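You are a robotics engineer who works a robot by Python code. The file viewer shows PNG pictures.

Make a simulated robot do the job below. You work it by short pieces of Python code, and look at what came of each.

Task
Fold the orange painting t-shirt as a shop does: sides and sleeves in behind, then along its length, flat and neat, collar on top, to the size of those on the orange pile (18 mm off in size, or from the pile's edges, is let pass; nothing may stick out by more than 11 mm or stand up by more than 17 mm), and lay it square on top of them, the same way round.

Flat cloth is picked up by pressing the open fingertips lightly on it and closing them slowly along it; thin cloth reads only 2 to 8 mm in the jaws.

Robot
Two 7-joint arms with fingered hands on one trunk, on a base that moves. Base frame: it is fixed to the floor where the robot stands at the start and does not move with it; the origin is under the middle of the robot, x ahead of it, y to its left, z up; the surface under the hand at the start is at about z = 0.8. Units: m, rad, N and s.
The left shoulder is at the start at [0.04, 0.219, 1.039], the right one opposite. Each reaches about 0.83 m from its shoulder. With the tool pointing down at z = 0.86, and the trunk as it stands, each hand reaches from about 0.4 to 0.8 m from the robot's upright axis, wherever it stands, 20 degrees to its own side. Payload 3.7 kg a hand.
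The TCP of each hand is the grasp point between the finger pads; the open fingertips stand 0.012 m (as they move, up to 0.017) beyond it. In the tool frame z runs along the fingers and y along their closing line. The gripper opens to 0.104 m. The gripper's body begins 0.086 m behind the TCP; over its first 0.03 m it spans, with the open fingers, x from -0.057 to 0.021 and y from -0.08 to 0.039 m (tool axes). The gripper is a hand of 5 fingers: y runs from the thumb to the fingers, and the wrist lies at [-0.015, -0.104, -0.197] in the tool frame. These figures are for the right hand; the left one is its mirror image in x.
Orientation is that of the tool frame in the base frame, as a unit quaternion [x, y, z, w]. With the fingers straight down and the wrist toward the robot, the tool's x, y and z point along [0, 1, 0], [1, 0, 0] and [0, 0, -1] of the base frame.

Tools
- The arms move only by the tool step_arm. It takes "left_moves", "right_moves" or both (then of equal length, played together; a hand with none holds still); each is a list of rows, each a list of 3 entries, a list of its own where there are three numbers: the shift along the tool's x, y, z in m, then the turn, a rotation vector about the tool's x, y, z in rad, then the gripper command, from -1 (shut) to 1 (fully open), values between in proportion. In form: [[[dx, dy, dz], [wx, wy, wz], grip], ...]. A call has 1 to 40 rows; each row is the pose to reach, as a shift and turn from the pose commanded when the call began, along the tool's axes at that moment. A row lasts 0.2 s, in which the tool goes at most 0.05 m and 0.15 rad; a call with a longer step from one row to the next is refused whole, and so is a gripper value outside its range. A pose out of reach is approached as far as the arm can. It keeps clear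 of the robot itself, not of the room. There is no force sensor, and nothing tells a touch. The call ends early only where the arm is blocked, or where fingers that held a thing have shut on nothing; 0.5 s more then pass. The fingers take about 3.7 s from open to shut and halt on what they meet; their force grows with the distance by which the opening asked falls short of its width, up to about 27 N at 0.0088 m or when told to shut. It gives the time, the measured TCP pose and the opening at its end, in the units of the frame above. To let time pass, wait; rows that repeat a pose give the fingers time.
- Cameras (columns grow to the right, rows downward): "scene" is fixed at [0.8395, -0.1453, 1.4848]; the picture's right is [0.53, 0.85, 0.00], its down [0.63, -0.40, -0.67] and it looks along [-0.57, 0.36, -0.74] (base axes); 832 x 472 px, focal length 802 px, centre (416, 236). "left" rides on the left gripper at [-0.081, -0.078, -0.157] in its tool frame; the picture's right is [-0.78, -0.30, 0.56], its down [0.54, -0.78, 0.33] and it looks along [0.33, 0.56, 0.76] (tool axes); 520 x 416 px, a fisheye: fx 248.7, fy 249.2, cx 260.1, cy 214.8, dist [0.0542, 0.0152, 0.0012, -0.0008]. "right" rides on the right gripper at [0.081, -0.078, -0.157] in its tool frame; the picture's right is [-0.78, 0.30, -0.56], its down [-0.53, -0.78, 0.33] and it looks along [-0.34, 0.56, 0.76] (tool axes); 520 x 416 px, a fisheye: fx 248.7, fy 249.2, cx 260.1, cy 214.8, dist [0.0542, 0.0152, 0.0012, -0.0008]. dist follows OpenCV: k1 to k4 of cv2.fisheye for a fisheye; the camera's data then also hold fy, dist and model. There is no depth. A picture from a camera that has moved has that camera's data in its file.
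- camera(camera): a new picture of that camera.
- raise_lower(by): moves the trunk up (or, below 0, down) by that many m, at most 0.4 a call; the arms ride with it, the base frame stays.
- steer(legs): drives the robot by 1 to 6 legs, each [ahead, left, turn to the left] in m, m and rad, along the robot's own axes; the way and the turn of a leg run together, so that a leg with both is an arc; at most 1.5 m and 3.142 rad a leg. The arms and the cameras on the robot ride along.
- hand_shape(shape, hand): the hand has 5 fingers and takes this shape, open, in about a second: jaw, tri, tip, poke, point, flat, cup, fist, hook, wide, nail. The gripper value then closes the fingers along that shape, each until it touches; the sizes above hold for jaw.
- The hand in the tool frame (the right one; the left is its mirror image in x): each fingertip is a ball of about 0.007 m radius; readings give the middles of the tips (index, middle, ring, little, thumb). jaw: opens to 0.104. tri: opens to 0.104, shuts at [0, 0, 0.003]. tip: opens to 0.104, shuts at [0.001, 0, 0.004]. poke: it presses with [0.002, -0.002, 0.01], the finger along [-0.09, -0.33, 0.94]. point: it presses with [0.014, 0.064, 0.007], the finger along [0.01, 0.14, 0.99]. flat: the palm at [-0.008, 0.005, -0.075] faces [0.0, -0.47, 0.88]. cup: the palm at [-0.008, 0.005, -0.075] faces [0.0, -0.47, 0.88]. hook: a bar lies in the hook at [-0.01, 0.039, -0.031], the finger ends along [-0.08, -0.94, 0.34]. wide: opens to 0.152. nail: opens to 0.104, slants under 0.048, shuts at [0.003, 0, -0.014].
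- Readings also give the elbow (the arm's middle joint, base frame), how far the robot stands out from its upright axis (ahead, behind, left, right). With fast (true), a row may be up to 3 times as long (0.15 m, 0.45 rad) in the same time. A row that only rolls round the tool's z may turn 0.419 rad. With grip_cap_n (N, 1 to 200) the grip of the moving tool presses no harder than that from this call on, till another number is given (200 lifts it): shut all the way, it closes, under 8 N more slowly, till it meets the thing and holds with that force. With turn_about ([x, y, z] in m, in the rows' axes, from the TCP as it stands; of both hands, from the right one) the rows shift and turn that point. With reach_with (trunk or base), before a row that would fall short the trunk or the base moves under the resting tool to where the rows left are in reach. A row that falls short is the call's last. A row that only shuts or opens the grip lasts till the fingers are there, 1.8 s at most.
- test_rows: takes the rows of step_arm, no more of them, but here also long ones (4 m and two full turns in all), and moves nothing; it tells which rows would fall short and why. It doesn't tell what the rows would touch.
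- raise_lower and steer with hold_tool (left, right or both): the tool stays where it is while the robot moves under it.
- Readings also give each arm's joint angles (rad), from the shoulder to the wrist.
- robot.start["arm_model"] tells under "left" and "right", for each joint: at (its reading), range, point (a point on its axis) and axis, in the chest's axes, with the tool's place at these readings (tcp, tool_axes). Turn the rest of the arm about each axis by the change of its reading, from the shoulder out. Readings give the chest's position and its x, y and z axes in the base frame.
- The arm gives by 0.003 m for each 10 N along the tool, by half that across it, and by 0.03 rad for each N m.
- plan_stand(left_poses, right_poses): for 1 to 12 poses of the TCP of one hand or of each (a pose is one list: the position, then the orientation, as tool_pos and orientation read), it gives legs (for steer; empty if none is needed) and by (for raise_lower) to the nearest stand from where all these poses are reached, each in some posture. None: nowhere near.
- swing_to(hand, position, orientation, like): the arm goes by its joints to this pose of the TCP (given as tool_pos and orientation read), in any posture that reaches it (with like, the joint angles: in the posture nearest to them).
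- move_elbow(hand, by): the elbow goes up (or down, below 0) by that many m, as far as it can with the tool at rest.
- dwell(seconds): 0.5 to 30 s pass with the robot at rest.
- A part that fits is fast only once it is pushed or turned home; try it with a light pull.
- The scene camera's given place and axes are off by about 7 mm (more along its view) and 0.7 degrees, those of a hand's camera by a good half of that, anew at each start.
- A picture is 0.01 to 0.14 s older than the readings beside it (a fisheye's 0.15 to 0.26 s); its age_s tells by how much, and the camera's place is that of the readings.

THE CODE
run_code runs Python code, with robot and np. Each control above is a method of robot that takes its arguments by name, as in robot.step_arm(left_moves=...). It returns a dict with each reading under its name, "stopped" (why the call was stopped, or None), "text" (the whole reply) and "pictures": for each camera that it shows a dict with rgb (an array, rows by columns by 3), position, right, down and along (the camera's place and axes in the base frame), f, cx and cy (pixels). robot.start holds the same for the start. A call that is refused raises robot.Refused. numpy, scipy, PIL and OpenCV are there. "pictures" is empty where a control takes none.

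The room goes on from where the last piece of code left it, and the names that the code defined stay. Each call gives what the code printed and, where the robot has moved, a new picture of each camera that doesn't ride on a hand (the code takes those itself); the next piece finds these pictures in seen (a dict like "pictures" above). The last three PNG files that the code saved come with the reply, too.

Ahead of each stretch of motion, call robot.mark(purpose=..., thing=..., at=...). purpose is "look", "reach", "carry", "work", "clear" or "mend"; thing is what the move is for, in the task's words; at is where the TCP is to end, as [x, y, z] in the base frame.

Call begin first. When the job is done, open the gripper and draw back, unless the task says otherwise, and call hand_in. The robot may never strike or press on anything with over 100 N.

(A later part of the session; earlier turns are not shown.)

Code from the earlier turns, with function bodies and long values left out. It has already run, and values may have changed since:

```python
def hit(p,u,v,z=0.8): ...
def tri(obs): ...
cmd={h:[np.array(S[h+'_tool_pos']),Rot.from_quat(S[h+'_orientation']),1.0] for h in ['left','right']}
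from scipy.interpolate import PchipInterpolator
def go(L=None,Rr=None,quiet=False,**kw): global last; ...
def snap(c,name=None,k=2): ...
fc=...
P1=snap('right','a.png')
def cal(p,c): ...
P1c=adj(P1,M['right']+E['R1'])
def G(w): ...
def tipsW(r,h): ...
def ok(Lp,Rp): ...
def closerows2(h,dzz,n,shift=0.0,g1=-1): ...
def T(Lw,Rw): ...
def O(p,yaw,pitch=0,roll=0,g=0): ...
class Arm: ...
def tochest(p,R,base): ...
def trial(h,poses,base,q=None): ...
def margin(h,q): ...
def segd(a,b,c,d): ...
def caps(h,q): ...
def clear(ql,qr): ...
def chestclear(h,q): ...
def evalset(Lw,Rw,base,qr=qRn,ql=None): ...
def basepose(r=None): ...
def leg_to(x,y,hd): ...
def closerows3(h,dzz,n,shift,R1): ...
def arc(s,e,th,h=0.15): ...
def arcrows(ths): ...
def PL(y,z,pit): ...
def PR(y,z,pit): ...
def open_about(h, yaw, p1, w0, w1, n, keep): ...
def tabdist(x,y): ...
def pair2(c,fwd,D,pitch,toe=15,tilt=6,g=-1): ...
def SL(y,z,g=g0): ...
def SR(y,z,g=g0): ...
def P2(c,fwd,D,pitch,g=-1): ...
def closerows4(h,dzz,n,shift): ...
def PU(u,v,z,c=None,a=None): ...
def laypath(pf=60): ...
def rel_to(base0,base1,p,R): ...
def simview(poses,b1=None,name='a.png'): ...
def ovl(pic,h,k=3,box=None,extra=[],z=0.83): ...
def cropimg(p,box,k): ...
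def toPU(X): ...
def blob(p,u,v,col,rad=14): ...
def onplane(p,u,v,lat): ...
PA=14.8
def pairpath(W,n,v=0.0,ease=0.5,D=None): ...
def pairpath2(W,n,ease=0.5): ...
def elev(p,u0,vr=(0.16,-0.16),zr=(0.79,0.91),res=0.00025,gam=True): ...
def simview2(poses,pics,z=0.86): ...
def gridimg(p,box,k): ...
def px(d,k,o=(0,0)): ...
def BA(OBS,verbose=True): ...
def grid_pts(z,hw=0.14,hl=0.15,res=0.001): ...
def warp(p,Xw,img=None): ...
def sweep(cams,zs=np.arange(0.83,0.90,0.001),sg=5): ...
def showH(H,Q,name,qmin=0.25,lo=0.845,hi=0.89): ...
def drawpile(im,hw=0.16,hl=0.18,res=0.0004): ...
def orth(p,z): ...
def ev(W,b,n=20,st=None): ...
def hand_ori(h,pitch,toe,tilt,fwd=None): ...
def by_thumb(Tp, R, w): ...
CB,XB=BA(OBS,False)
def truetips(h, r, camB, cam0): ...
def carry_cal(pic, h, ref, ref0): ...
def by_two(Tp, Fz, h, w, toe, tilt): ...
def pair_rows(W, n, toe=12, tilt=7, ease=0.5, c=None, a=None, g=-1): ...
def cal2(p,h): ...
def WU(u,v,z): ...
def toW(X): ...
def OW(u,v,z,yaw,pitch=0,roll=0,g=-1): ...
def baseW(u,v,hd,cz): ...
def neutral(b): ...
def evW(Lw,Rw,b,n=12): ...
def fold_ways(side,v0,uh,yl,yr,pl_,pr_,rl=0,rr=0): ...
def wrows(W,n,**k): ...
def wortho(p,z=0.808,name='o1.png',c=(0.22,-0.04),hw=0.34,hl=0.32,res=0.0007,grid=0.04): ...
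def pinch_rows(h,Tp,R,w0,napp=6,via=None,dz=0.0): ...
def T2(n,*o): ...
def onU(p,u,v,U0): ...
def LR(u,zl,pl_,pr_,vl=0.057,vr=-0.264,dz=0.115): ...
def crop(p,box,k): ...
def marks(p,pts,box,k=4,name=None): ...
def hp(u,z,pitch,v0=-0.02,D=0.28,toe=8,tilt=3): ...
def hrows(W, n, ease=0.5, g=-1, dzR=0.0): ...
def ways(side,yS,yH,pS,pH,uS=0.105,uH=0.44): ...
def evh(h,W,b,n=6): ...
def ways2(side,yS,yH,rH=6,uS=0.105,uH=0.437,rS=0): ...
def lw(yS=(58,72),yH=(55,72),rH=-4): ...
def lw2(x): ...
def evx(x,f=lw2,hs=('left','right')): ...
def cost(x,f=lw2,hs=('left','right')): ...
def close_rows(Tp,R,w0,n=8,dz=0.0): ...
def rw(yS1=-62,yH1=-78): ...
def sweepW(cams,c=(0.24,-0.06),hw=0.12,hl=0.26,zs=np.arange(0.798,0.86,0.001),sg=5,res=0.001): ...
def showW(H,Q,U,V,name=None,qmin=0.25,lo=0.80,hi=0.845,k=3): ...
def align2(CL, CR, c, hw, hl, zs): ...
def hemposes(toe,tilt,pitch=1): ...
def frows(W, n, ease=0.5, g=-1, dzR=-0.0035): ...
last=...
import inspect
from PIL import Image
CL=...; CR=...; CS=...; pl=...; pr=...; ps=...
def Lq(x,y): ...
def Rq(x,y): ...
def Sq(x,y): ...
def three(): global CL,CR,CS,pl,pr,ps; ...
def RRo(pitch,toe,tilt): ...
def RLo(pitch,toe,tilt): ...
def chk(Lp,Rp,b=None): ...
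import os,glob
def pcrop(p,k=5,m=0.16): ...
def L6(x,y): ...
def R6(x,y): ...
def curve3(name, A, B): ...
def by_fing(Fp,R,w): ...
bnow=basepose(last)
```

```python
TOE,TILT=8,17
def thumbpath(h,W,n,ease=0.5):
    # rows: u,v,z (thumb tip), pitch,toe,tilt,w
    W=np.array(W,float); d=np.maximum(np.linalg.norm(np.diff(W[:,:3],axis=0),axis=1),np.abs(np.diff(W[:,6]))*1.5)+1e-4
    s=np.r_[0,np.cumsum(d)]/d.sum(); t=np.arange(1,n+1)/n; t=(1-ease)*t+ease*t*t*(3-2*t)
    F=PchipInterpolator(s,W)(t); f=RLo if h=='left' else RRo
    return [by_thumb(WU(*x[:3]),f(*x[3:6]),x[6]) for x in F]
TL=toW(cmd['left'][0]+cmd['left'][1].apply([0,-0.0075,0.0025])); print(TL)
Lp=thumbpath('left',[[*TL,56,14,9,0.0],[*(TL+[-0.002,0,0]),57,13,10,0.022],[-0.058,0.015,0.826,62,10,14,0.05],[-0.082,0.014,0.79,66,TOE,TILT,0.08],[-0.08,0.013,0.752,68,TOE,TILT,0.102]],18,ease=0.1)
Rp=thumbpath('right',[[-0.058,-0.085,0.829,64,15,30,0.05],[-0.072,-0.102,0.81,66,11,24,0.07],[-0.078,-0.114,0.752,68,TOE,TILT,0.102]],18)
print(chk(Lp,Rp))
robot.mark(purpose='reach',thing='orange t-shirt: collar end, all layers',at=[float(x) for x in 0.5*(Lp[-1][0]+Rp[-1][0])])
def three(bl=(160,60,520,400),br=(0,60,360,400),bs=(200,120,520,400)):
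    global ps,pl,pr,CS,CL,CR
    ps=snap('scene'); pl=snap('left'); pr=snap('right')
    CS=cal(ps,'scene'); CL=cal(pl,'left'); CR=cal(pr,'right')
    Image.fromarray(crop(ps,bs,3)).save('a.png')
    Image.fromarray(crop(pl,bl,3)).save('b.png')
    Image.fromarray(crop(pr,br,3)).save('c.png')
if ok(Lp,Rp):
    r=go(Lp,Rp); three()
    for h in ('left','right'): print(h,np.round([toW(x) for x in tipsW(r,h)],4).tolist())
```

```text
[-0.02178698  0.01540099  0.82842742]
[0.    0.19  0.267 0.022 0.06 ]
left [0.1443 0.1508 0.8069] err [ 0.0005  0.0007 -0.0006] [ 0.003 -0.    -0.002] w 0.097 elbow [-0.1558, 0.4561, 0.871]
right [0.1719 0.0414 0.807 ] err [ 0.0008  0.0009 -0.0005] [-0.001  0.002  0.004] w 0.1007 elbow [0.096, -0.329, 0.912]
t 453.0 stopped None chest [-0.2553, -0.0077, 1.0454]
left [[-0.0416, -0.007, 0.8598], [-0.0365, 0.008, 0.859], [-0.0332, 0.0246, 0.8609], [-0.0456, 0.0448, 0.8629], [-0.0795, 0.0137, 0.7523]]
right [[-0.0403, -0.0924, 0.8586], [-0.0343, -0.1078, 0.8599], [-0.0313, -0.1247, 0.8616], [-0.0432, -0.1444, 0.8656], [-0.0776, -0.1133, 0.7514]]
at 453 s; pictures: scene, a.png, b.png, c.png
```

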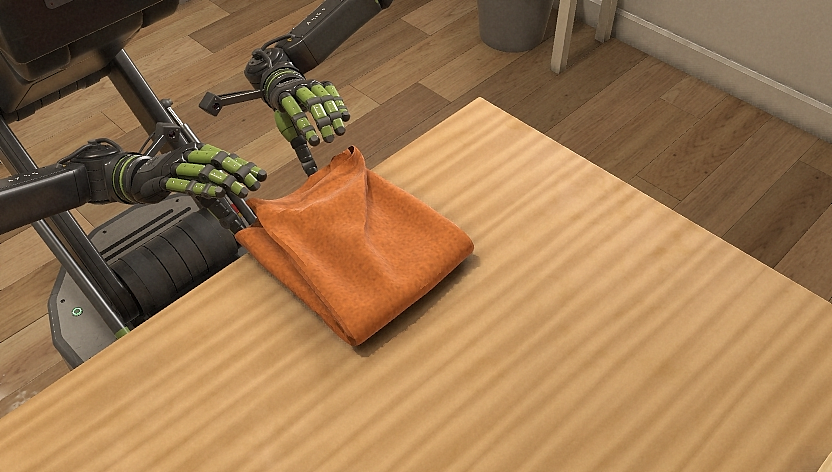

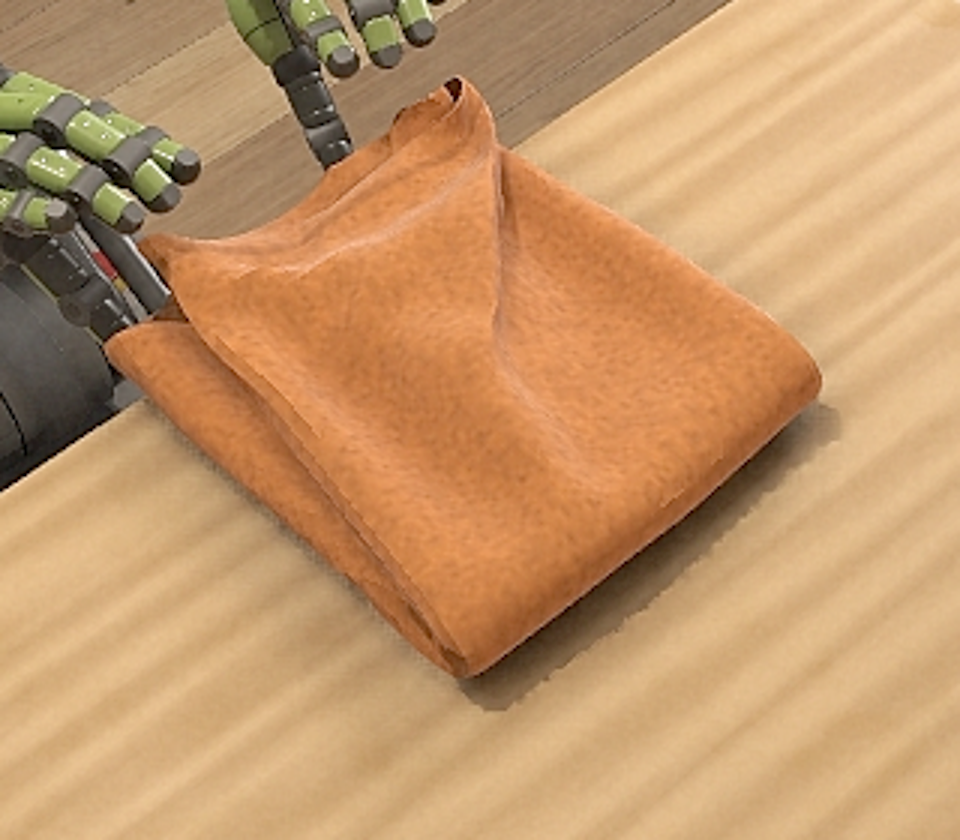

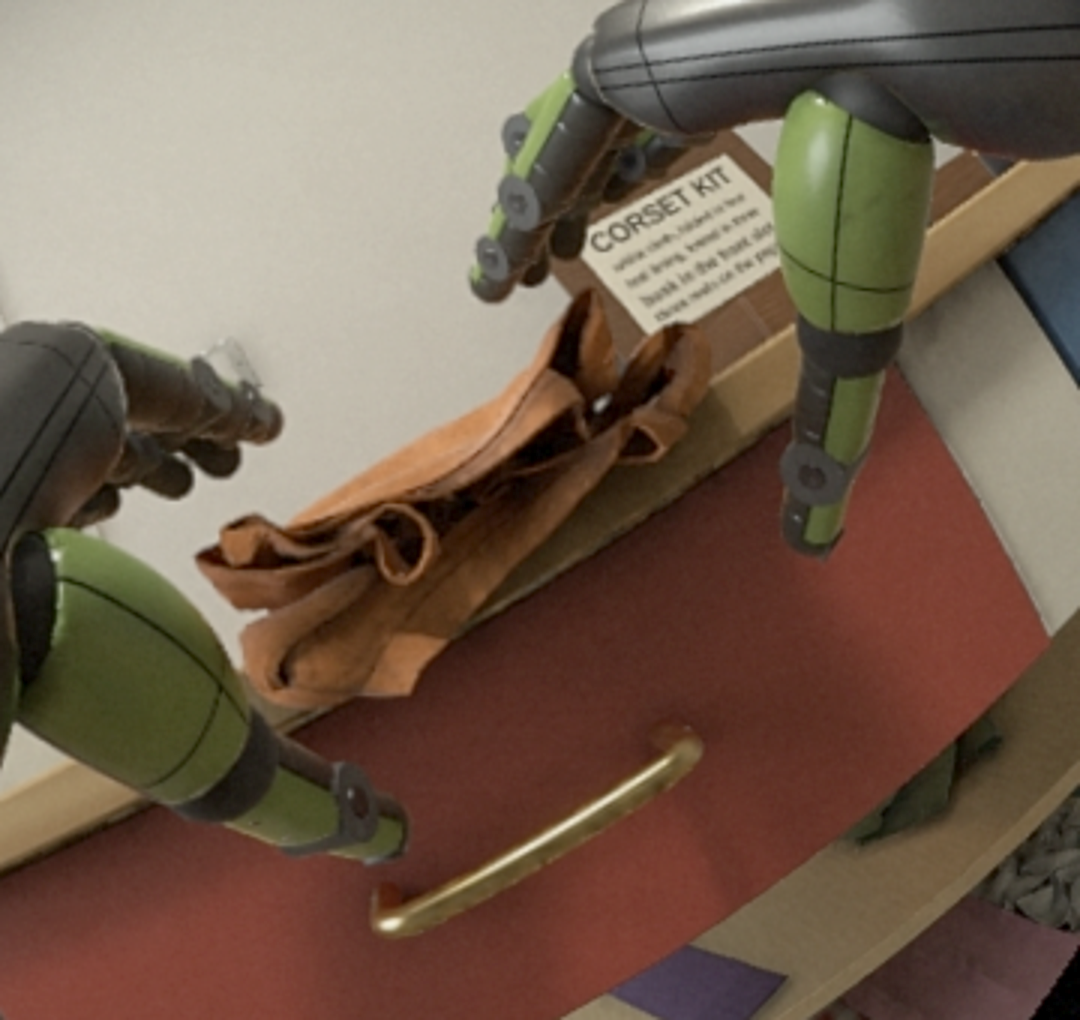

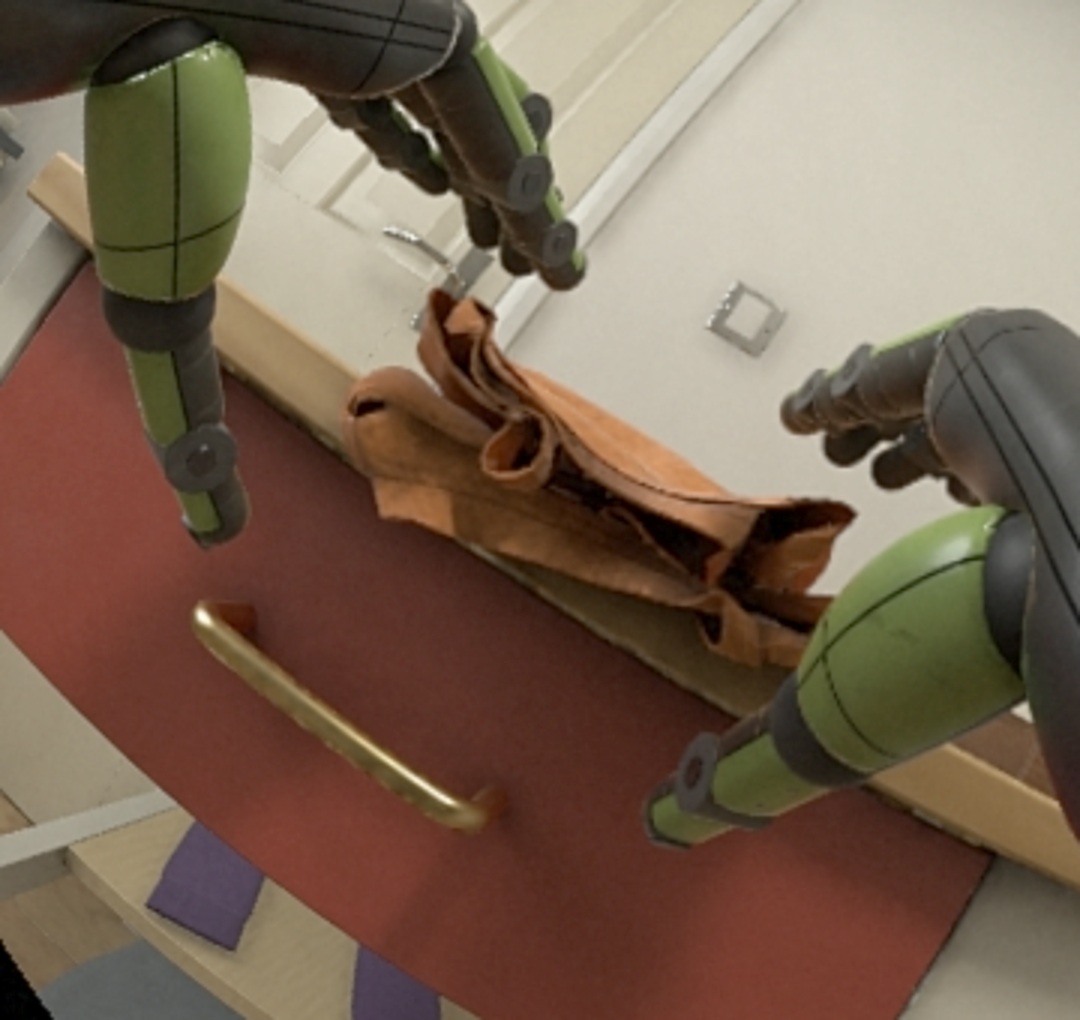

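```python
def Lq(x,y): return (CL,160+x/3-0.5,60+y/3-0.5)
def Rq(x,y): return (CR,0+x/3-0.5,60+y/3-0.5)
T2('collar tip L',Lq(410,695),Rq(380,517))
T2('collar tip R',Lq(655,460),Rq(708,645))
T2('shoulder L',Lq(282,672),Rq(368,407))
T2('hem corner L',Lq(196,556),Rq(437,290),Sq(455,77))
T2('hem corner R',Lq(590,288),Rq(855,513),Sq(140,240))
T2('left flap tip',Lq(400,583),Rq(490,473))
T2('B corner',Lq(585,437),Rq(712,585))
T2('handle L',Lq(388,922),Rq(205,615))
T2('handle R',Lq(690,750),Rq(468,818))
T2('handle foot L',Lq(385,890),Rq(250,620))
T2('thumbL',Lq(385,830),Rq(213,515))
T2('thumbR',Lq(812,530),Rq(672,822))
T2('indexL',Lq(262,420),Rq(562,268),Sq(343,60))
T2('indexR',Lq(490,282),Rq(802,412),Sq(183,165))
for f in sorted(glob.glob('H*.png'),key=os.path.getmtime): print(f,round(os.path.getmtime(f)-os.path.getmtime('a.png')))
_=wortho(CS,0.83,'a.png',c=(0.07,-0.06),hw=0.16,hl=0.17,res=0.0004,grid=0.02)
```

```text
collar tip L [-0.04  -0.003  0.77 ] [0.002 0.002]
collar tip R [-0.028 -0.103  0.79 ] [0.002 0.002]
shoulder L [-0.026  0.028  0.795] [0.001 0.001]
hem corner L [-0.022  0.034  0.839] [0.002 0.001 0.001]
hem corner R [-0.029 -0.119  0.847] [0.002 0.004 0.002]
left flap tip [-0.017 -0.017  0.799] [0.002 0.002]
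B corner [-0.006 -0.095  0.808] [0.003 0.003]
handle L [-0.024  0.039  0.71 ] [0.003 0.003]
handle R [-0.02  -0.067  0.706] [0.003 0.003]
handle foot L [0.013 0.042 0.708] [0.004 0.004]
thumbL [-0.088  0.014  0.752] [0.002 0.002]
thumbR [-0.069 -0.114  0.75 ] [0.004 0.004]
indexL [-0.041 -0.006  0.861] [0.001 0.001 0.   ]
indexR [-0.034 -0.09   0.864] [0.001 0.002 0.001]
H.png -6585
H41.png -1855
H44.png -1703
H50.png -1190
H53.png -1027
at 453 s; pictures: a.png
```

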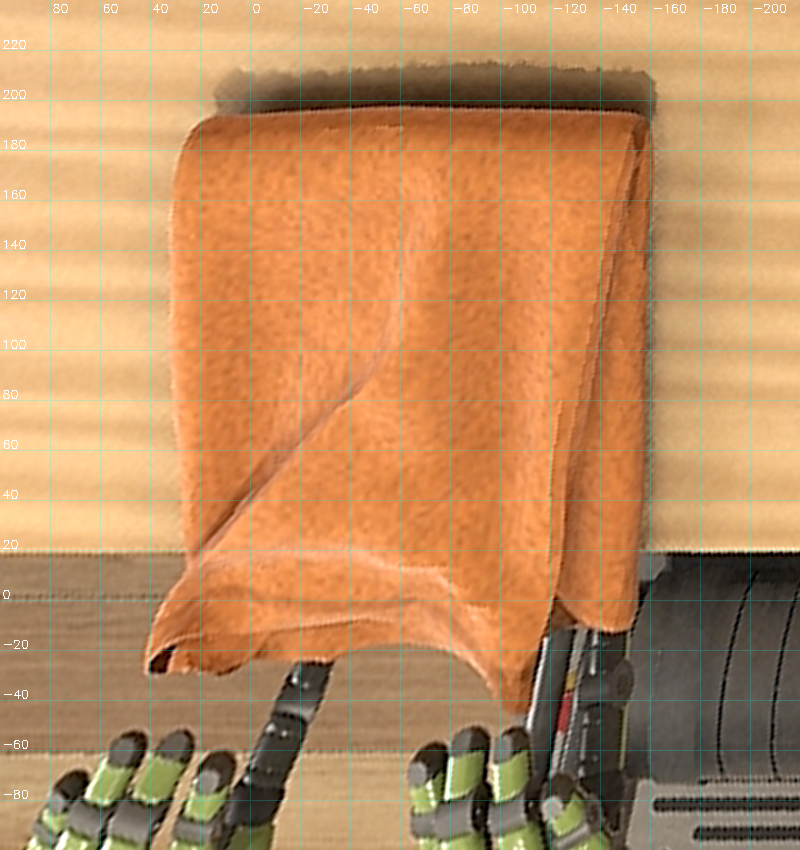

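```python
def fingpath(h,W,n,ease=0.3):
    W=np.array(W,float); d=np.maximum(np.linalg.norm(np.diff(W[:,:3],axis=0),axis=1),np.abs(np.diff(W[:,6]))*1.5)+1e-4
    s=np.r_[0,np.cumsum(d)]/d.sum(); t=np.arange(1,n+1)/n; t=(1-ease)*t+ease*t*t*(3-2*t)
    F=PchipInterpolator(s,W)(t); f=RLo if h=='left' else RRo
    return [by_fing(WU(*x[:3]),f(*x[3:6]),x[6]) for x in F]
def fpos(P): 
    w=(P[2]+1)*0.052; return toW(P[0]+P[1].apply([0,w/2+0.0075,0.004])),toW(P[0]+P[1].apply([0,-w/2-0.0075,0.0025]))
print(fpos(cmd['left']),fpos(cmd['right']))
FL=fpos(cmd['left'])[0]; FR=fpos(cmd['right'])[0]
Lp=fingpath('left',[[*FL,68,TOE,TILT,0.102],[0.016,0.002,0.856,69,TOE,TILT,0.098],[0.016,0.003,0.838,68,TOE,TILT,0.08],[0.012,0.003,0.817,67,TOE,TILT,0.06]],14,0.15)
Rp=fingpath('right',[[*FR,68,TOE,TILT,0.102],[0.016,-0.103,0.858,69,TOE,TILT,0.098],[0.018,-0.105,0.837,67,TOE,TILT,0.08],[0.016,-0.106,0.8135,65,TOE,TILT,0.06]],14,0.15)
for a,c in zip(Lp,Rp): print(np.round(fpos(a)[1],3),np.round(fpos(c)[1],3),round((a[2]+1)*0.052,3))
print(chk(Lp,Rp))
robot.mark(purpose='reach',thing='orange t-shirt: collar end, all layers',at=[float(x) for x in 0.5*(Lp[-1][0]+Rp[-1][0])])
if ok(Lp,Rp):
    r=go(Lp,Rp); three()
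    for h in ('left','right'): print(h,np.round([toW(x) for x in tipsW(r,h)],4).tolist())
```

```text
(array([-0.03968167, -0.00301031,  0.86067084]), array([-0.08 ,  0.013,  0.752])) (array([-0.03768167, -0.09798969,  0.86067084]), array([-0.078, -0.114,  0.752]))
[-0.068  0.014  0.752] [-0.066 -0.115  0.752] 0.102
[-0.056  0.015  0.752] [-0.055 -0.115  0.752] 0.102
[-0.045  0.015  0.751] [-0.045 -0.116  0.752] 0.101
[-0.035  0.016  0.751] [-0.036 -0.117  0.752] 0.101
[-0.028  0.017  0.751] [-0.028 -0.117  0.752] 0.1
[-0.023  0.017  0.751] [-0.023 -0.118  0.752] 0.099
[-0.021  0.017  0.75 ] [-0.021 -0.119  0.752] 0.098
[-0.02   0.017  0.75 ] [-0.019 -0.119  0.752] 0.094
[-0.019  0.017  0.75 ] [-0.018 -0.118  0.751] 0.087
[-0.017  0.016  0.75 ] [-0.017 -0.118  0.749] 0.081
[-0.016  0.015  0.75 ] [-0.016 -0.118  0.748] 0.075
[-0.016  0.015  0.749] [-0.015 -0.117  0.747] 0.07
[-0.015  0.014  0.749] [-0.014 -0.117  0.746] 0.065
[-0.016  0.013  0.748] [-0.014 -0.116  0.746] 0.06
[0.    0.4   0.418 0.024 0.078]
left [0.2006 0.1675 0.7844] err [0.0009 0.0012 0.0007] [-0.007 -0.002  0.003] w 0.0644 elbow [-0.135, 0.4491, 0.8761]
right [0.2315 0.0497 0.7818] err [0.0018 0.001  0.001 ] [-0.007 -0.002 -0.002] w 0.0587 elbow [0.102, -0.3249, 0.9192]
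t 456.3 stopped None chest [-0.255, -0.0077, 1.0449]
left [[0.0129, -0.0027, 0.823], [0.0164, 0.0137, 0.8201], [0.019, 0.0307, 0.8197], [0.0134, 0.0477, 0.8266], [-0.0143, 0.014, 0.7473]]
right [[0.0166, -0.0994, 0.8159], [0.0213, -0.1155, 0.8148], [0.0219, -0.1332, 0.8141], [0.0167, -0.151, 0.8213], [-0.0098, -0.1148, 0.7496]]
at 457 s; pictures: scene, a.png, b.png, c.png
```

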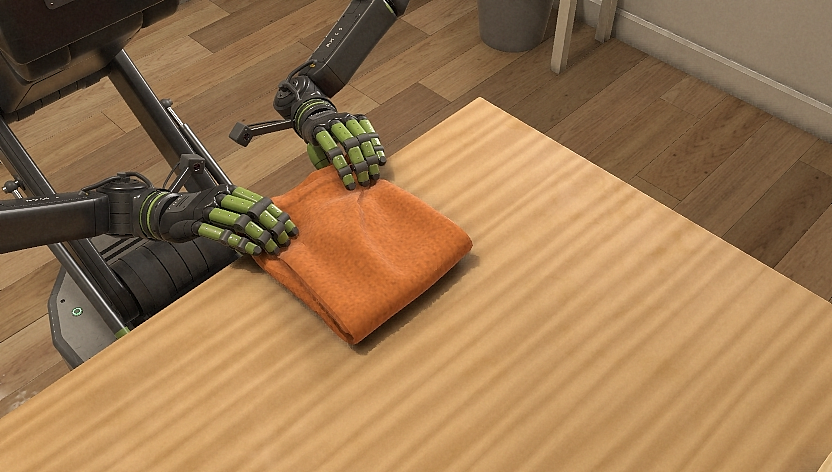

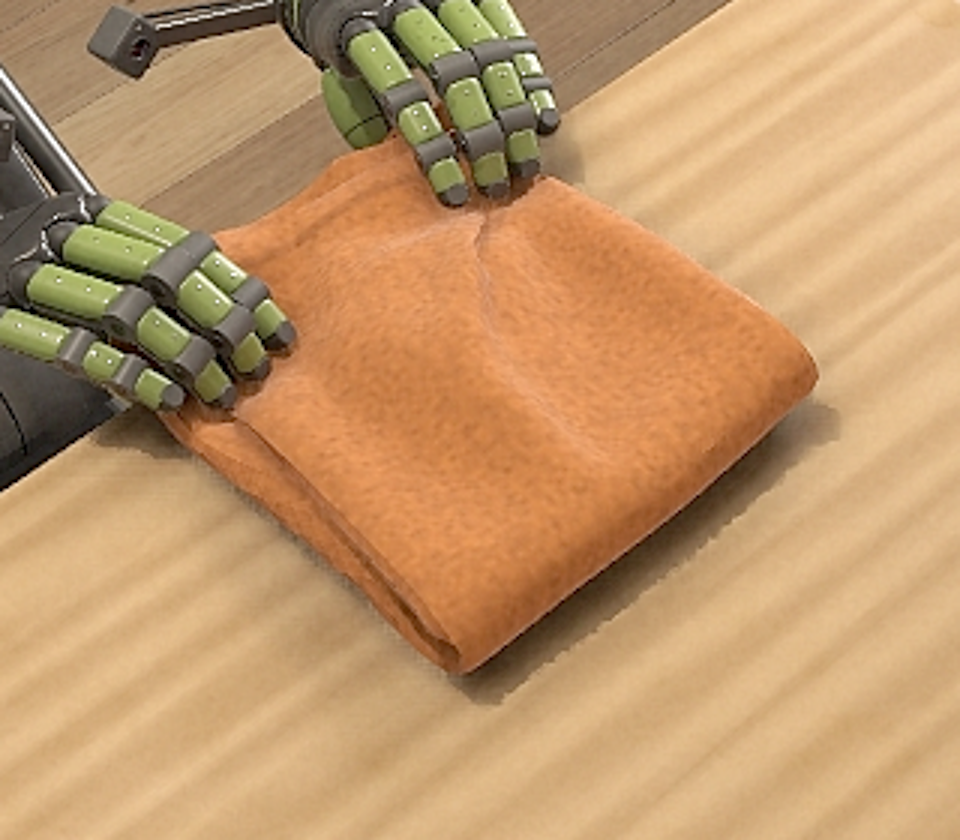

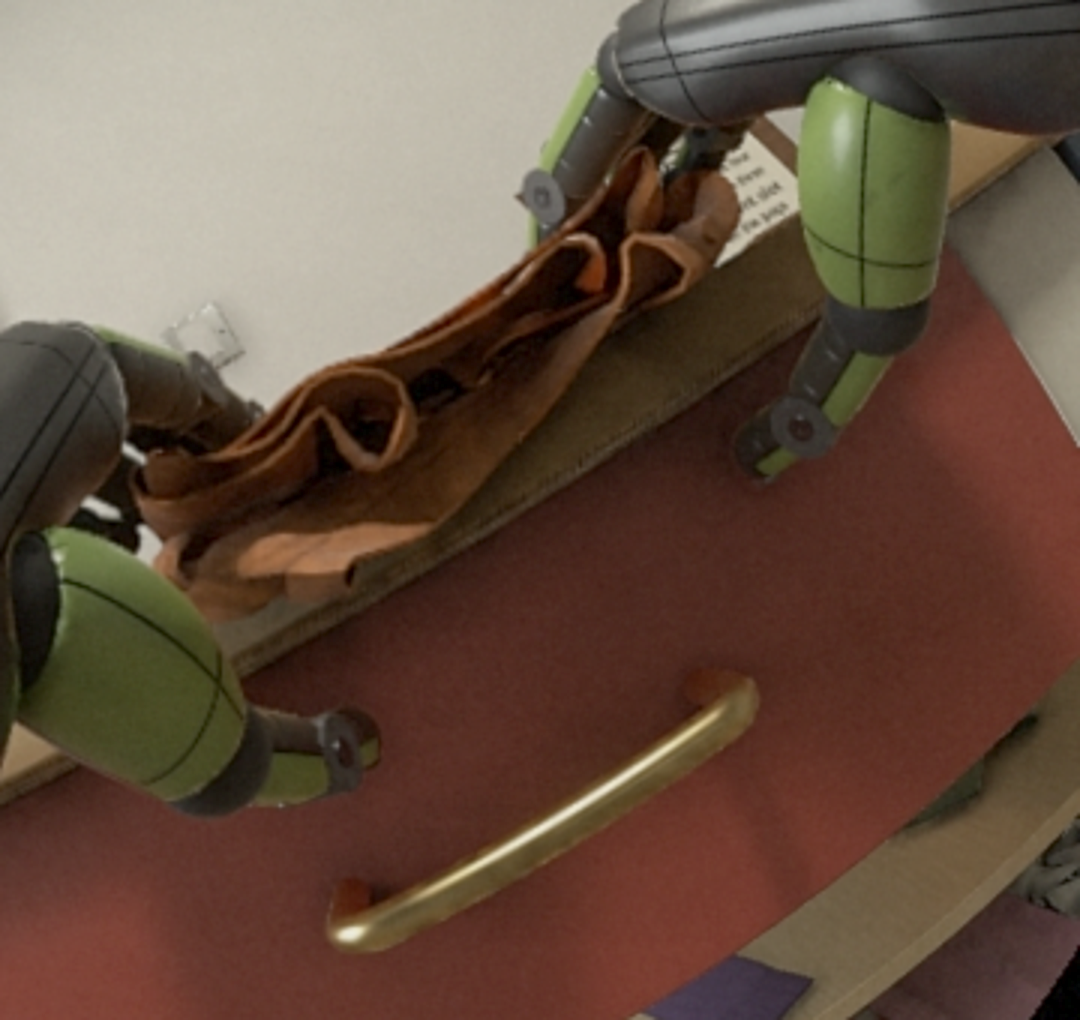

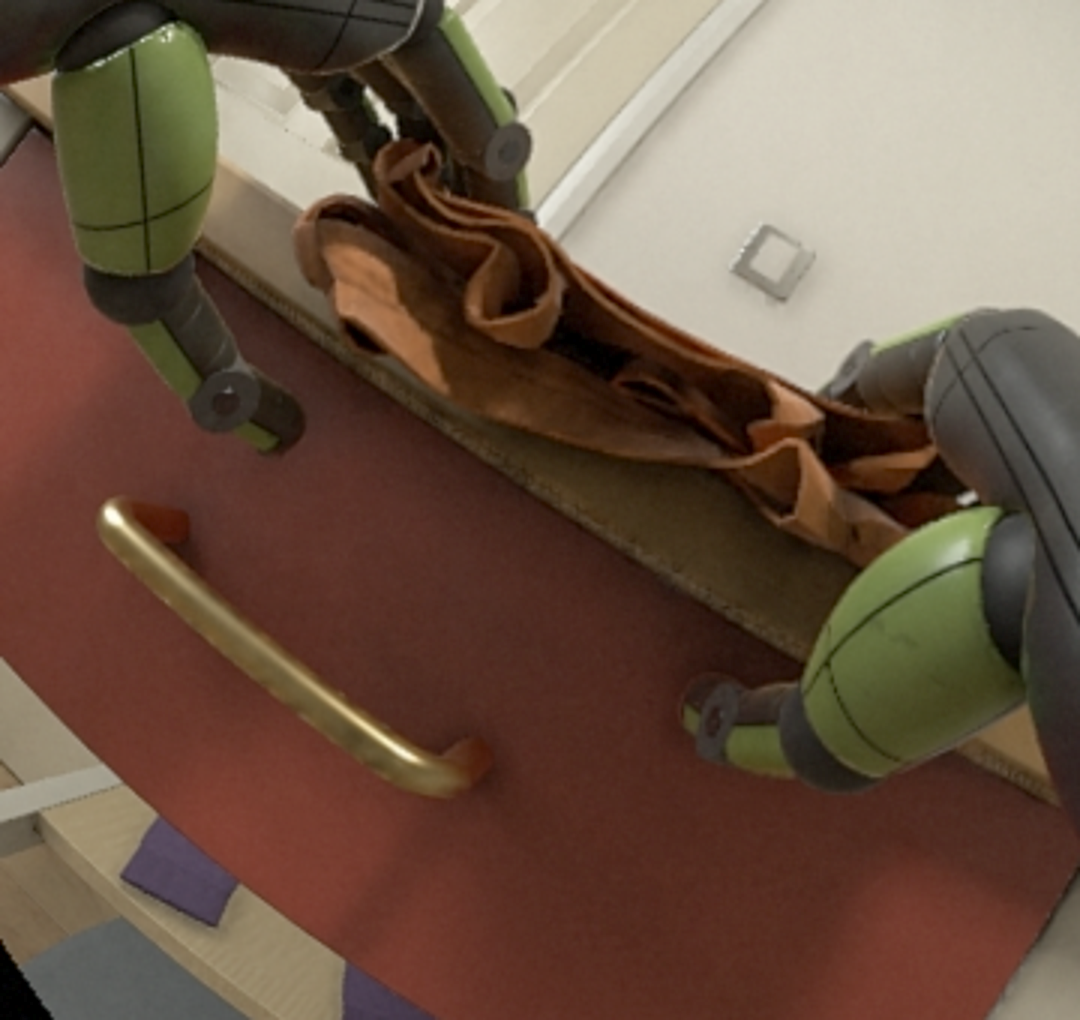

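```python
Lp=fingpath('left',[[0.012,0.003,0.817,67,TOE,TILT,0.06],[0.003,0.003,0.816,66,TOE,TILT,0.052],[-0.003,0.003,0.8165,64,TOE,TILT,0.028],[-0.009,0.003,0.821,62,TOE,TILT,0.004]],13,0.1)
Rp=fingpath('right',[[0.016,-0.106,0.8135,65,TOE,TILT,0.06],[0.004,-0.106,0.8125,65,TOE,TILT,0.052],[-0.003,-0.106,0.813,64,TOE,TILT,0.028],[-0.010,-0.106,0.8175,62,TOE,TILT,0.004]],13,0.1)
Lp.append((Lp[-1][0],Lp[-1][1],-1)); Rp.append((Rp[-1][0],Rp[-1][1],-1))
for a,c in zip(Lp,Rp): print(np.round(fpos(a)[1],3),np.round(fpos(c)[1],3),round((a[2]+1)*0.052,3))
print(chk(Lp,Rp))
robot.mark(purpose='reach',thing='orange t-shirt: pinch all layers at the collar end',at=[float(x) for x in 0.5*(Lp[-1][0]+Rp[-1][0])])
if ok(Lp,Rp):
    r=go(Lp,Rp,grip_cap_n=16); three()
    for h in ('left','right'): print(h,np.round([toW(x) for x in tipsW(r,h)],4).tolist(),r[h+'_fingertips'])
```

```text
[-0.02   0.013  0.751] [-0.02  -0.116  0.748] 0.056
[-0.023  0.012  0.755] [-0.023 -0.115  0.752] 0.052
[-0.023  0.012  0.759] [-0.023 -0.115  0.756] 0.048
[-0.023  0.011  0.763] [-0.023 -0.114  0.76 ] 0.043
[-0.023  0.011  0.768] [-0.023 -0.114  0.764] 0.039
[-0.022  0.01   0.772] [-0.022 -0.113  0.769] 0.034
[-0.022  0.009  0.776] [-0.022 -0.112  0.773] 0.03
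[-0.021  0.009  0.781] [-0.021 -0.112  0.777] 0.025
[-0.021  0.008  0.786] [-0.021 -0.111  0.782] 0.021
[-0.02   0.008  0.79 ] [-0.021 -0.111  0.787] 0.016
[-0.02   0.007  0.795] [-0.02  -0.11   0.792] 0.012
[-0.019  0.006  0.8  ] [-0.02  -0.109  0.797] 0.008
[-0.018  0.006  0.805] [-0.019 -0.109  0.801] 0.004
[-0.018  0.006  0.806] [-0.019 -0.109  0.803] 0.0
[0.    0.392 0.412 0.023 0.105]
left [0.1892 0.1608 0.8143] err [ 0.0002  0.0008 -0.    ] [-0.004  0.    -0.   ] w 0.0125 elbow [-0.1391, 0.459, 0.8891]
right [0.2149 0.0495 0.8098] err [ 0.0013  0.0007 -0.001 ] [-0.009 -0.001 -0.005] w 0.0135 elbow [0.1039, -0.3341, 0.9339]
t 460.6 stopped None chest [-0.2549, -0.0074, 1.046]
left [[-0.0085, -0.0039, 0.8268], [-0.002, 0.0132, 0.8261], [-0.0025, 0.0306, 0.8211], [-0.0081, 0.049, 0.829], [-0.0183, 0.0062, 0.8105]] [[-0.0073, 0.0157, 0.0038], [0.011, 0.0156, 0.0046], [0.0274, 0.0087, 0.0013], [0.0429, 0.0109, -0.0124], [-0.0006, -0.0044, -0.0002]]
right [[-0.0089, -0.0991, 0.8215], [-0.0038, -0.1158, 0.8207], [-0.0026, -0.1329, 0.8176], [-0.0085, -0.1502, 0.8245], [-0.0188, -0.1081, 0.8045]] [[0.0063, 0.0147, 0.0036], [-0.0112, 0.0139, 0.0033], [-0.0278, 0.0093, 0.0007], [-0.0422, 0.0107, -0.0124], [0.0008, -0.0059, 0.0]]
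at 461 s; pictures: scene, a.png, b.png, c.png
```

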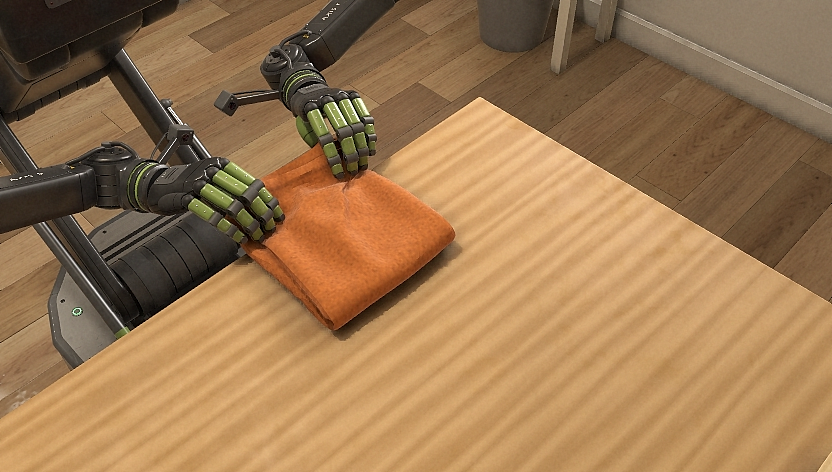

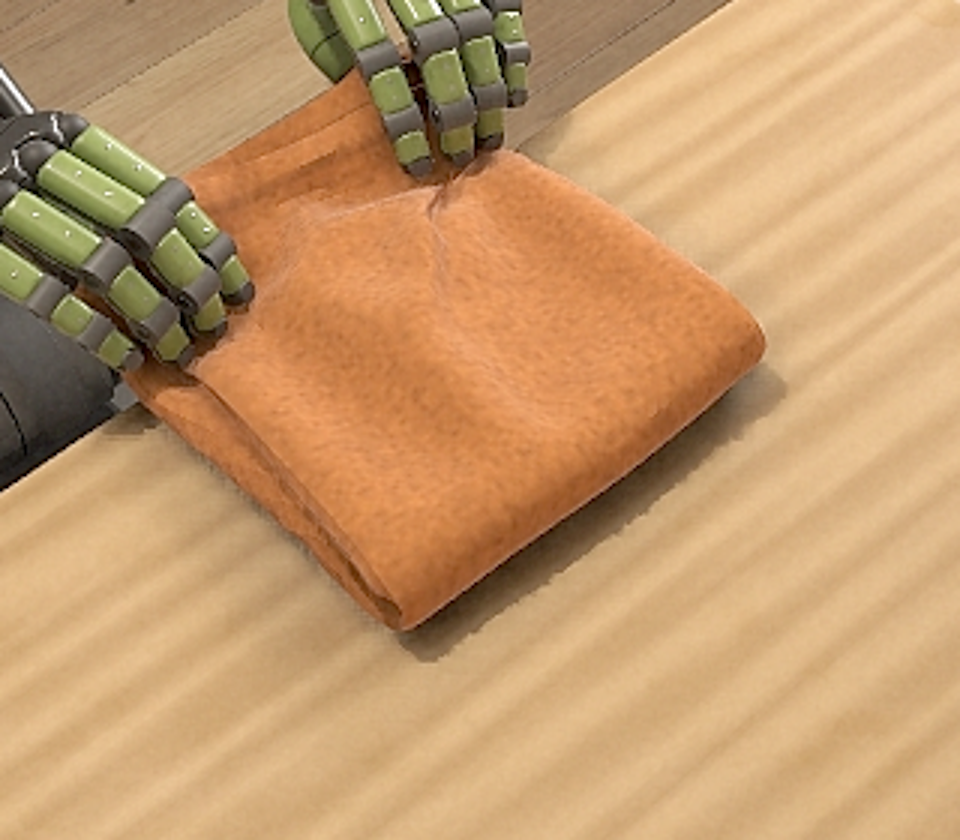

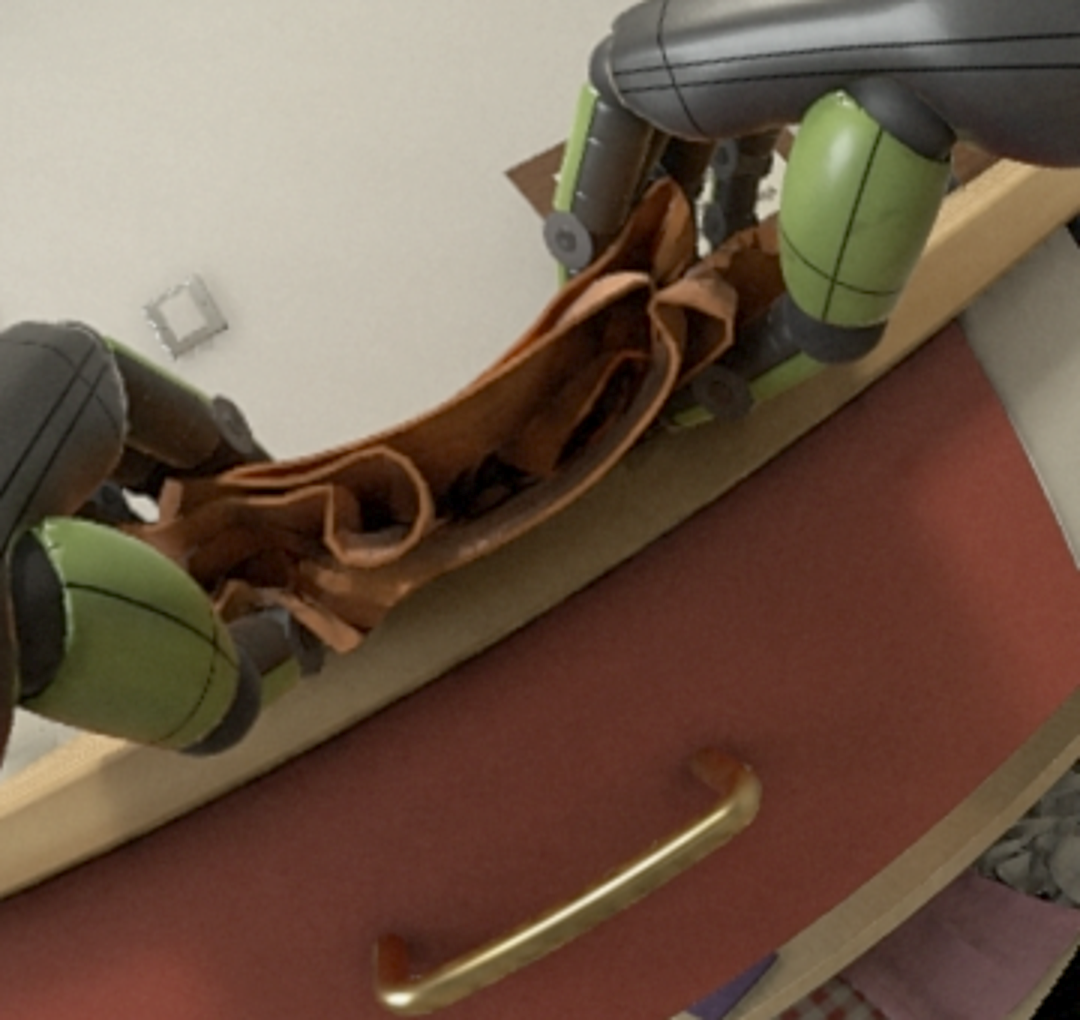

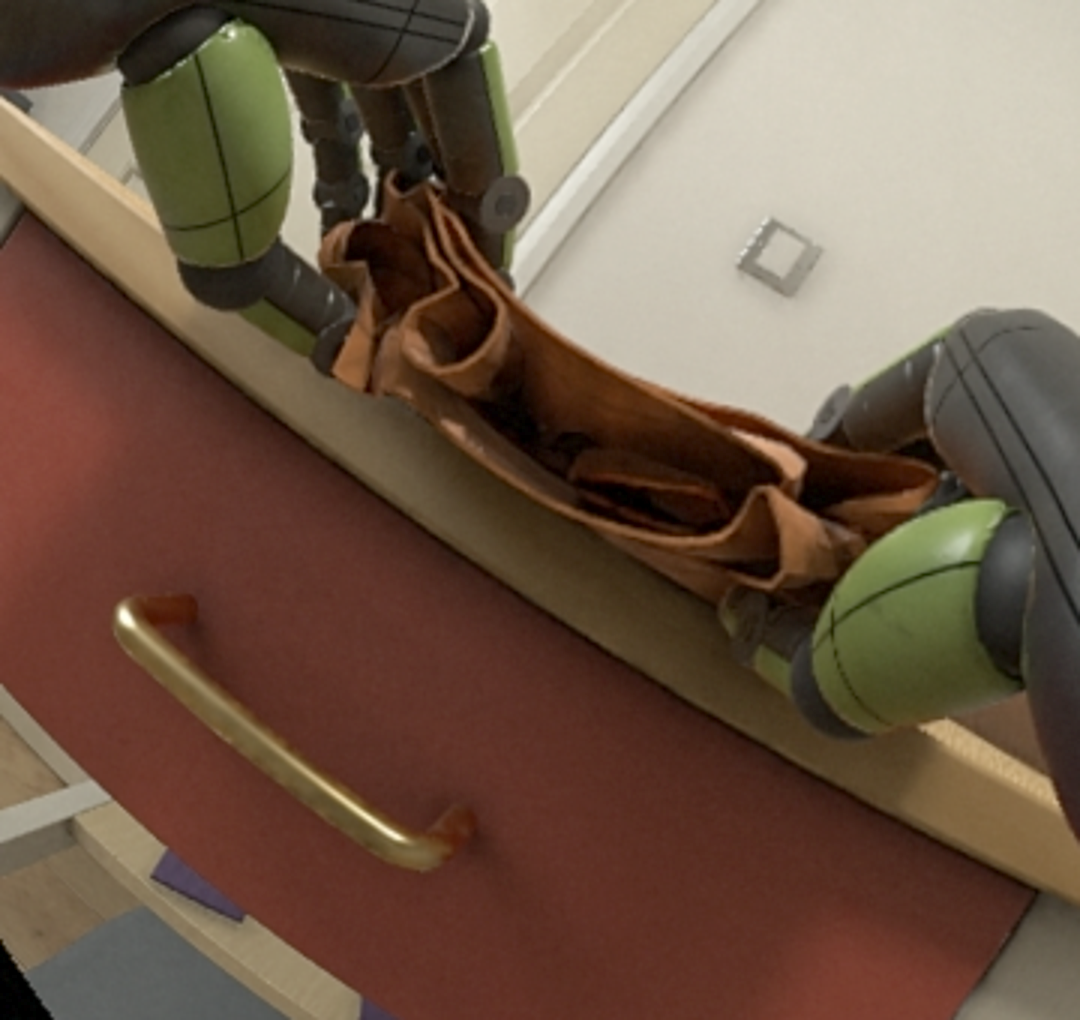

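```python
print(last['stands out'],last['trunk travel left (down, up)'],last['robot x, y, heading'])
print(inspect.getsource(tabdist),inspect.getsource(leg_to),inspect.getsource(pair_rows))
print(toW(PU(0,0,0.84)),toW(cmd['left'][0]),toW(cmd['right'][0]))
print({k:np.round(toPU(v),3).tolist() for k,v in XB.items()} if isinstance(XB,dict) else XB)
for z in (0.81,0.82,0.83):
    print(z,toW(hit(CS,200+402/3,120+630/3,z)).round(3),toW(hit(CS,200+765/3,120+345/3,z)).round(3))
_=wortho(CS,0.825,'a.png',c=(0.07,-0.06),hw=0.16,hl=0.17,res=0.0004,grid=0.02)
res=[]
for td in (0.30,0.32,0.34,0.36):
  for cz in (1.08,1.12,1.16,1.20):
    for pe in (-35,):
        p=PU(-0.144-td,0,0); bb=(p[0],p[1],PA,cz)
        PP=[pair2(PU(u,0,z),PA,0.112,pt,TOE,TILT) for u,z,pt in ((-0.1,1.08,10),(-0.09,1.02,3),(0.0,0.98,-18),(0.065,0.862,pe),(0.12,0.875,-22))]
        print(td,cz,pe,np.round(evW([q[0] for q in PP],[q[1] for q in PP],bb,16),3))
```

```text
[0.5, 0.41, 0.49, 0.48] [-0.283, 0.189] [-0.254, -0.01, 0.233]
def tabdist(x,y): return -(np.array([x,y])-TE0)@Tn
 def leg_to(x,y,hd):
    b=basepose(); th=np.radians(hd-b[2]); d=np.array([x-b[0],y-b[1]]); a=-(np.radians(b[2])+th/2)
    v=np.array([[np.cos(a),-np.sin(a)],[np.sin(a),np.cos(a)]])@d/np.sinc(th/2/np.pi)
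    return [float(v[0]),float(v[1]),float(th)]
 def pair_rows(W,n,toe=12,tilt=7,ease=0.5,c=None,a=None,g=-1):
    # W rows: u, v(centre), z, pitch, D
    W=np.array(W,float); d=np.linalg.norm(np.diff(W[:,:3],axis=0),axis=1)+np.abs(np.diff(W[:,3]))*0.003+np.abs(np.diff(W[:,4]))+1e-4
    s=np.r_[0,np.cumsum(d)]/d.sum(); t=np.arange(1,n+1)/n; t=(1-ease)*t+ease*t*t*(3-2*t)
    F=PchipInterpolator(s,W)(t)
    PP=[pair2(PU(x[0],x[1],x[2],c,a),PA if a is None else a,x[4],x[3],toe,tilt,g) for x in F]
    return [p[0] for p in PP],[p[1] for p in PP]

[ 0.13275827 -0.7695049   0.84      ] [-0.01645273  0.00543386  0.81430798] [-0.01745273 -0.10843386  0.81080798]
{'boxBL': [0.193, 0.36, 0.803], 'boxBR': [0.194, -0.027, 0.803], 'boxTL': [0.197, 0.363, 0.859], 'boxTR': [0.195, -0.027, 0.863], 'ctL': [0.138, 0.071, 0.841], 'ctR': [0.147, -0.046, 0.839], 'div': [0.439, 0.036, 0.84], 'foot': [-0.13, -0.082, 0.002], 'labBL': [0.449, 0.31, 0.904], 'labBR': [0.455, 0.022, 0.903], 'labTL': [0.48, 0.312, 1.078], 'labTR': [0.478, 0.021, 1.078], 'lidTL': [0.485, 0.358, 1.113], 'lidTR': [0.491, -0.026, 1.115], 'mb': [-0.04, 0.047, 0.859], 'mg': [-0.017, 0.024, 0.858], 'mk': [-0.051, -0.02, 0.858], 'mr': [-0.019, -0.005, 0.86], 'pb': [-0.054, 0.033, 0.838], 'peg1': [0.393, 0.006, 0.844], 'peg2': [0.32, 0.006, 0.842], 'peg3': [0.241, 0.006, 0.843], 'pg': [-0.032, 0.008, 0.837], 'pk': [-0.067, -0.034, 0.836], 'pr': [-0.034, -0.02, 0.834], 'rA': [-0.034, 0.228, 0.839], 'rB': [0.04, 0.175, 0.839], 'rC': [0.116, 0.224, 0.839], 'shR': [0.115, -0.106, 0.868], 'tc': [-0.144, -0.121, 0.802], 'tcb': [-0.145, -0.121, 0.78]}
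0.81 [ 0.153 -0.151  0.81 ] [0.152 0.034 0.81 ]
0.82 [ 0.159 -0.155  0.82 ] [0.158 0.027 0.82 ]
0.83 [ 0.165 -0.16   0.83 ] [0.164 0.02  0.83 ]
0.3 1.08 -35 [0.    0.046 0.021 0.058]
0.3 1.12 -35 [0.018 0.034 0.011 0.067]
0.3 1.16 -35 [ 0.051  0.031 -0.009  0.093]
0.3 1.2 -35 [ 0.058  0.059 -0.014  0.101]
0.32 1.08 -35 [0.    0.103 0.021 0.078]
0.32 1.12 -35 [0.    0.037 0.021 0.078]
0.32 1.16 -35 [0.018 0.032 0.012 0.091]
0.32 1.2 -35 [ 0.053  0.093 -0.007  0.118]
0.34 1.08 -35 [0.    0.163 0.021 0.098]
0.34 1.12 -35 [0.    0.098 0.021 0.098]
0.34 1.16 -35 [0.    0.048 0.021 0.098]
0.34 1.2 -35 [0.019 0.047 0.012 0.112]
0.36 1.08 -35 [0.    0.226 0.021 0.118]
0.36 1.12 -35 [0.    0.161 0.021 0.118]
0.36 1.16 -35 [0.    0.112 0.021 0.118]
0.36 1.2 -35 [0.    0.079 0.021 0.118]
at 461 s; pictures: a.png
```

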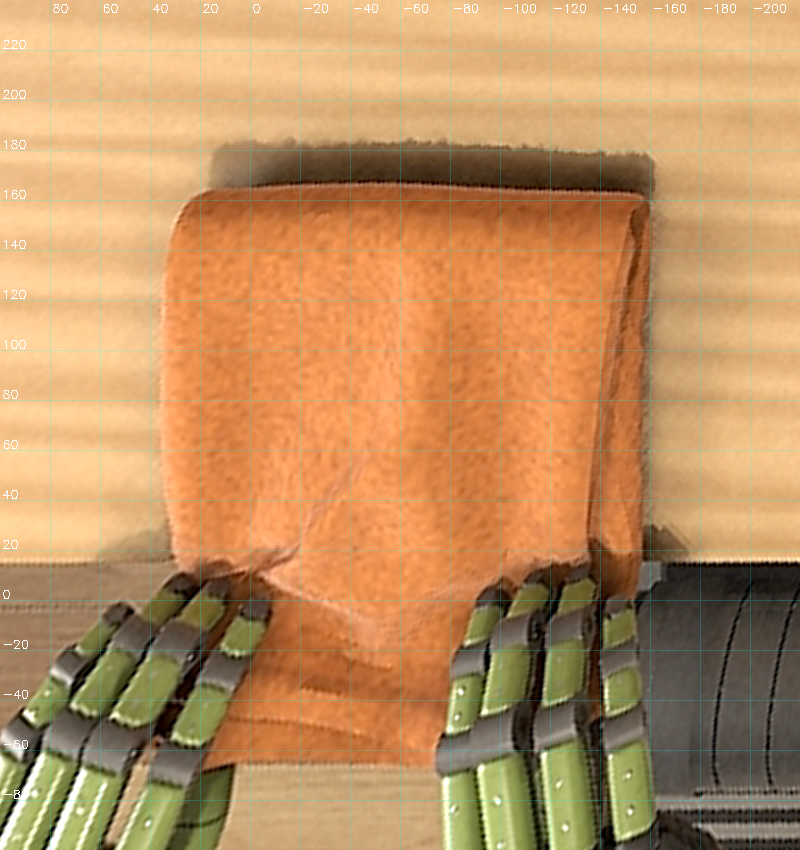

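```python
for td in (0.35,0.365,0.38,0.40):
  for cz in (1.046,1.08,1.11):
    o=[]
    for pe in (-35,-45):
        p=PU(-0.144-td,0,0); bb=(p[0],p[1],PA,cz)
        PP=[pair2(PU(u,0,z),PA,0.113,pt,TOE,TILT) for u,z,pt in ((-0.1,1.07,15),(-0.09,1.02,3),(0.0,0.98,-18),(0.065,0.862,pe),(0.13,0.87,pe+10))]
        o.append(np.round(evW([q[0] for q in PP],[q[1] for q in PP],bb,16),3))
    print(td,cz,*o)
W=[[-0.017,-0.0515,0.8143,62,TOE,TILT,0.114],[-0.008,-0.0515,0.88,52,TOE,TILT,0.114],[0.0,-0.0515,0.97,30,TOE,TILT,0.114],[-0.025,-0.0515,1.04,18,TOE,TILT,0.114],[-0.06,-0.0515,1.075,15,TOE,TILT,0.114]]
Lp,Rp=frows(W,16); print(chk(Lp,Rp))
```

```text
0.35 1.046 [0.    0.197 0.022 0.096] [0.    0.134 0.022 0.096]
0.35 1.08 [0.    0.126 0.022 0.095] [0.    0.126 0.022 0.095]
0.35 1.11 [0.    0.075 0.022 0.095] [0.001 0.075 0.022 0.095]
0.365 1.046 [0.    0.239 0.022 0.111] [0.017 0.096 0.022 0.111]
0.365 1.08 [0.    0.171 0.022 0.11 ] [0.017 0.096 0.022 0.11 ]
0.365 1.11 [0.    0.121 0.022 0.11 ] [0.018 0.096 0.022 0.11 ]
0.38 1.046 [0.    0.283 0.022 0.126] [0.034 0.096 0.022 0.126]
0.38 1.08 [0.    0.217 0.022 0.125] [0.033 0.096 0.022 0.125]
0.38 1.11 [0.    0.169 0.022 0.125] [0.038 0.064 0.022 0.125]
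0.4 1.046 [0.016 0.096 0.022 0.146] [0.06  0.036 0.022 0.146]
0.4 1.08 [0.017 0.096 0.022 0.145] [0.06  0.031 0.022 0.145]
0.4 1.11 [0.017 0.096 0.022 0.145] [0.058 0.18  0.022 0.145]
[0.    0.137 0.151 0.023 0.109]
at 461 s; pictures: none, as the robot has not moved
```

```python
W=[[-0.017,-0.0515,0.8143,62,TOE,TILT,0.114],[-0.006,-0.0515,0.88,52,TOE,TILT,0.114],[0.006,-0.0515,0.97,30,TOE,TILT,0.114],[-0.02,-0.0515,1.04,17,TOE,TILT,0.114],[-0.06,-0.0515,1.075,12,TOE,TILT,0.114]]
Lp,Rp=frows(W,18); print(chk(Lp,Rp))
robot.mark(purpose='carry',thing='folded orange t-shirt: lift it for the pile',at=[float(x) for x in WU(-0.06,-0.0515,1.075)])
if ok(Lp,Rp):
    r=go(Lp,Rp); three((100,60,520,416),(0,60,420,416),(120,0,480,300))
```

```text
[0.    0.152 0.166 0.023 0.109]
left [0.1465 0.1507 1.0744] err [-0.      0.0004 -0.0006] [-0.002  0.004 -0.001] w 0.0046 elbow [-0.0861, 0.4641, 1.1228]
right [0.1725 0.039  1.0703] err [ 0.0003 -0.0002 -0.0012] [-0.006 -0.003  0.003] w 0.0092 elbow [0.079, -0.3641, 1.1769]
t 464.8 stopped None chest [-0.2546, -0.0076, 1.0446]
at 465 s; pictures: scene, a.png, b.png, c.png
```

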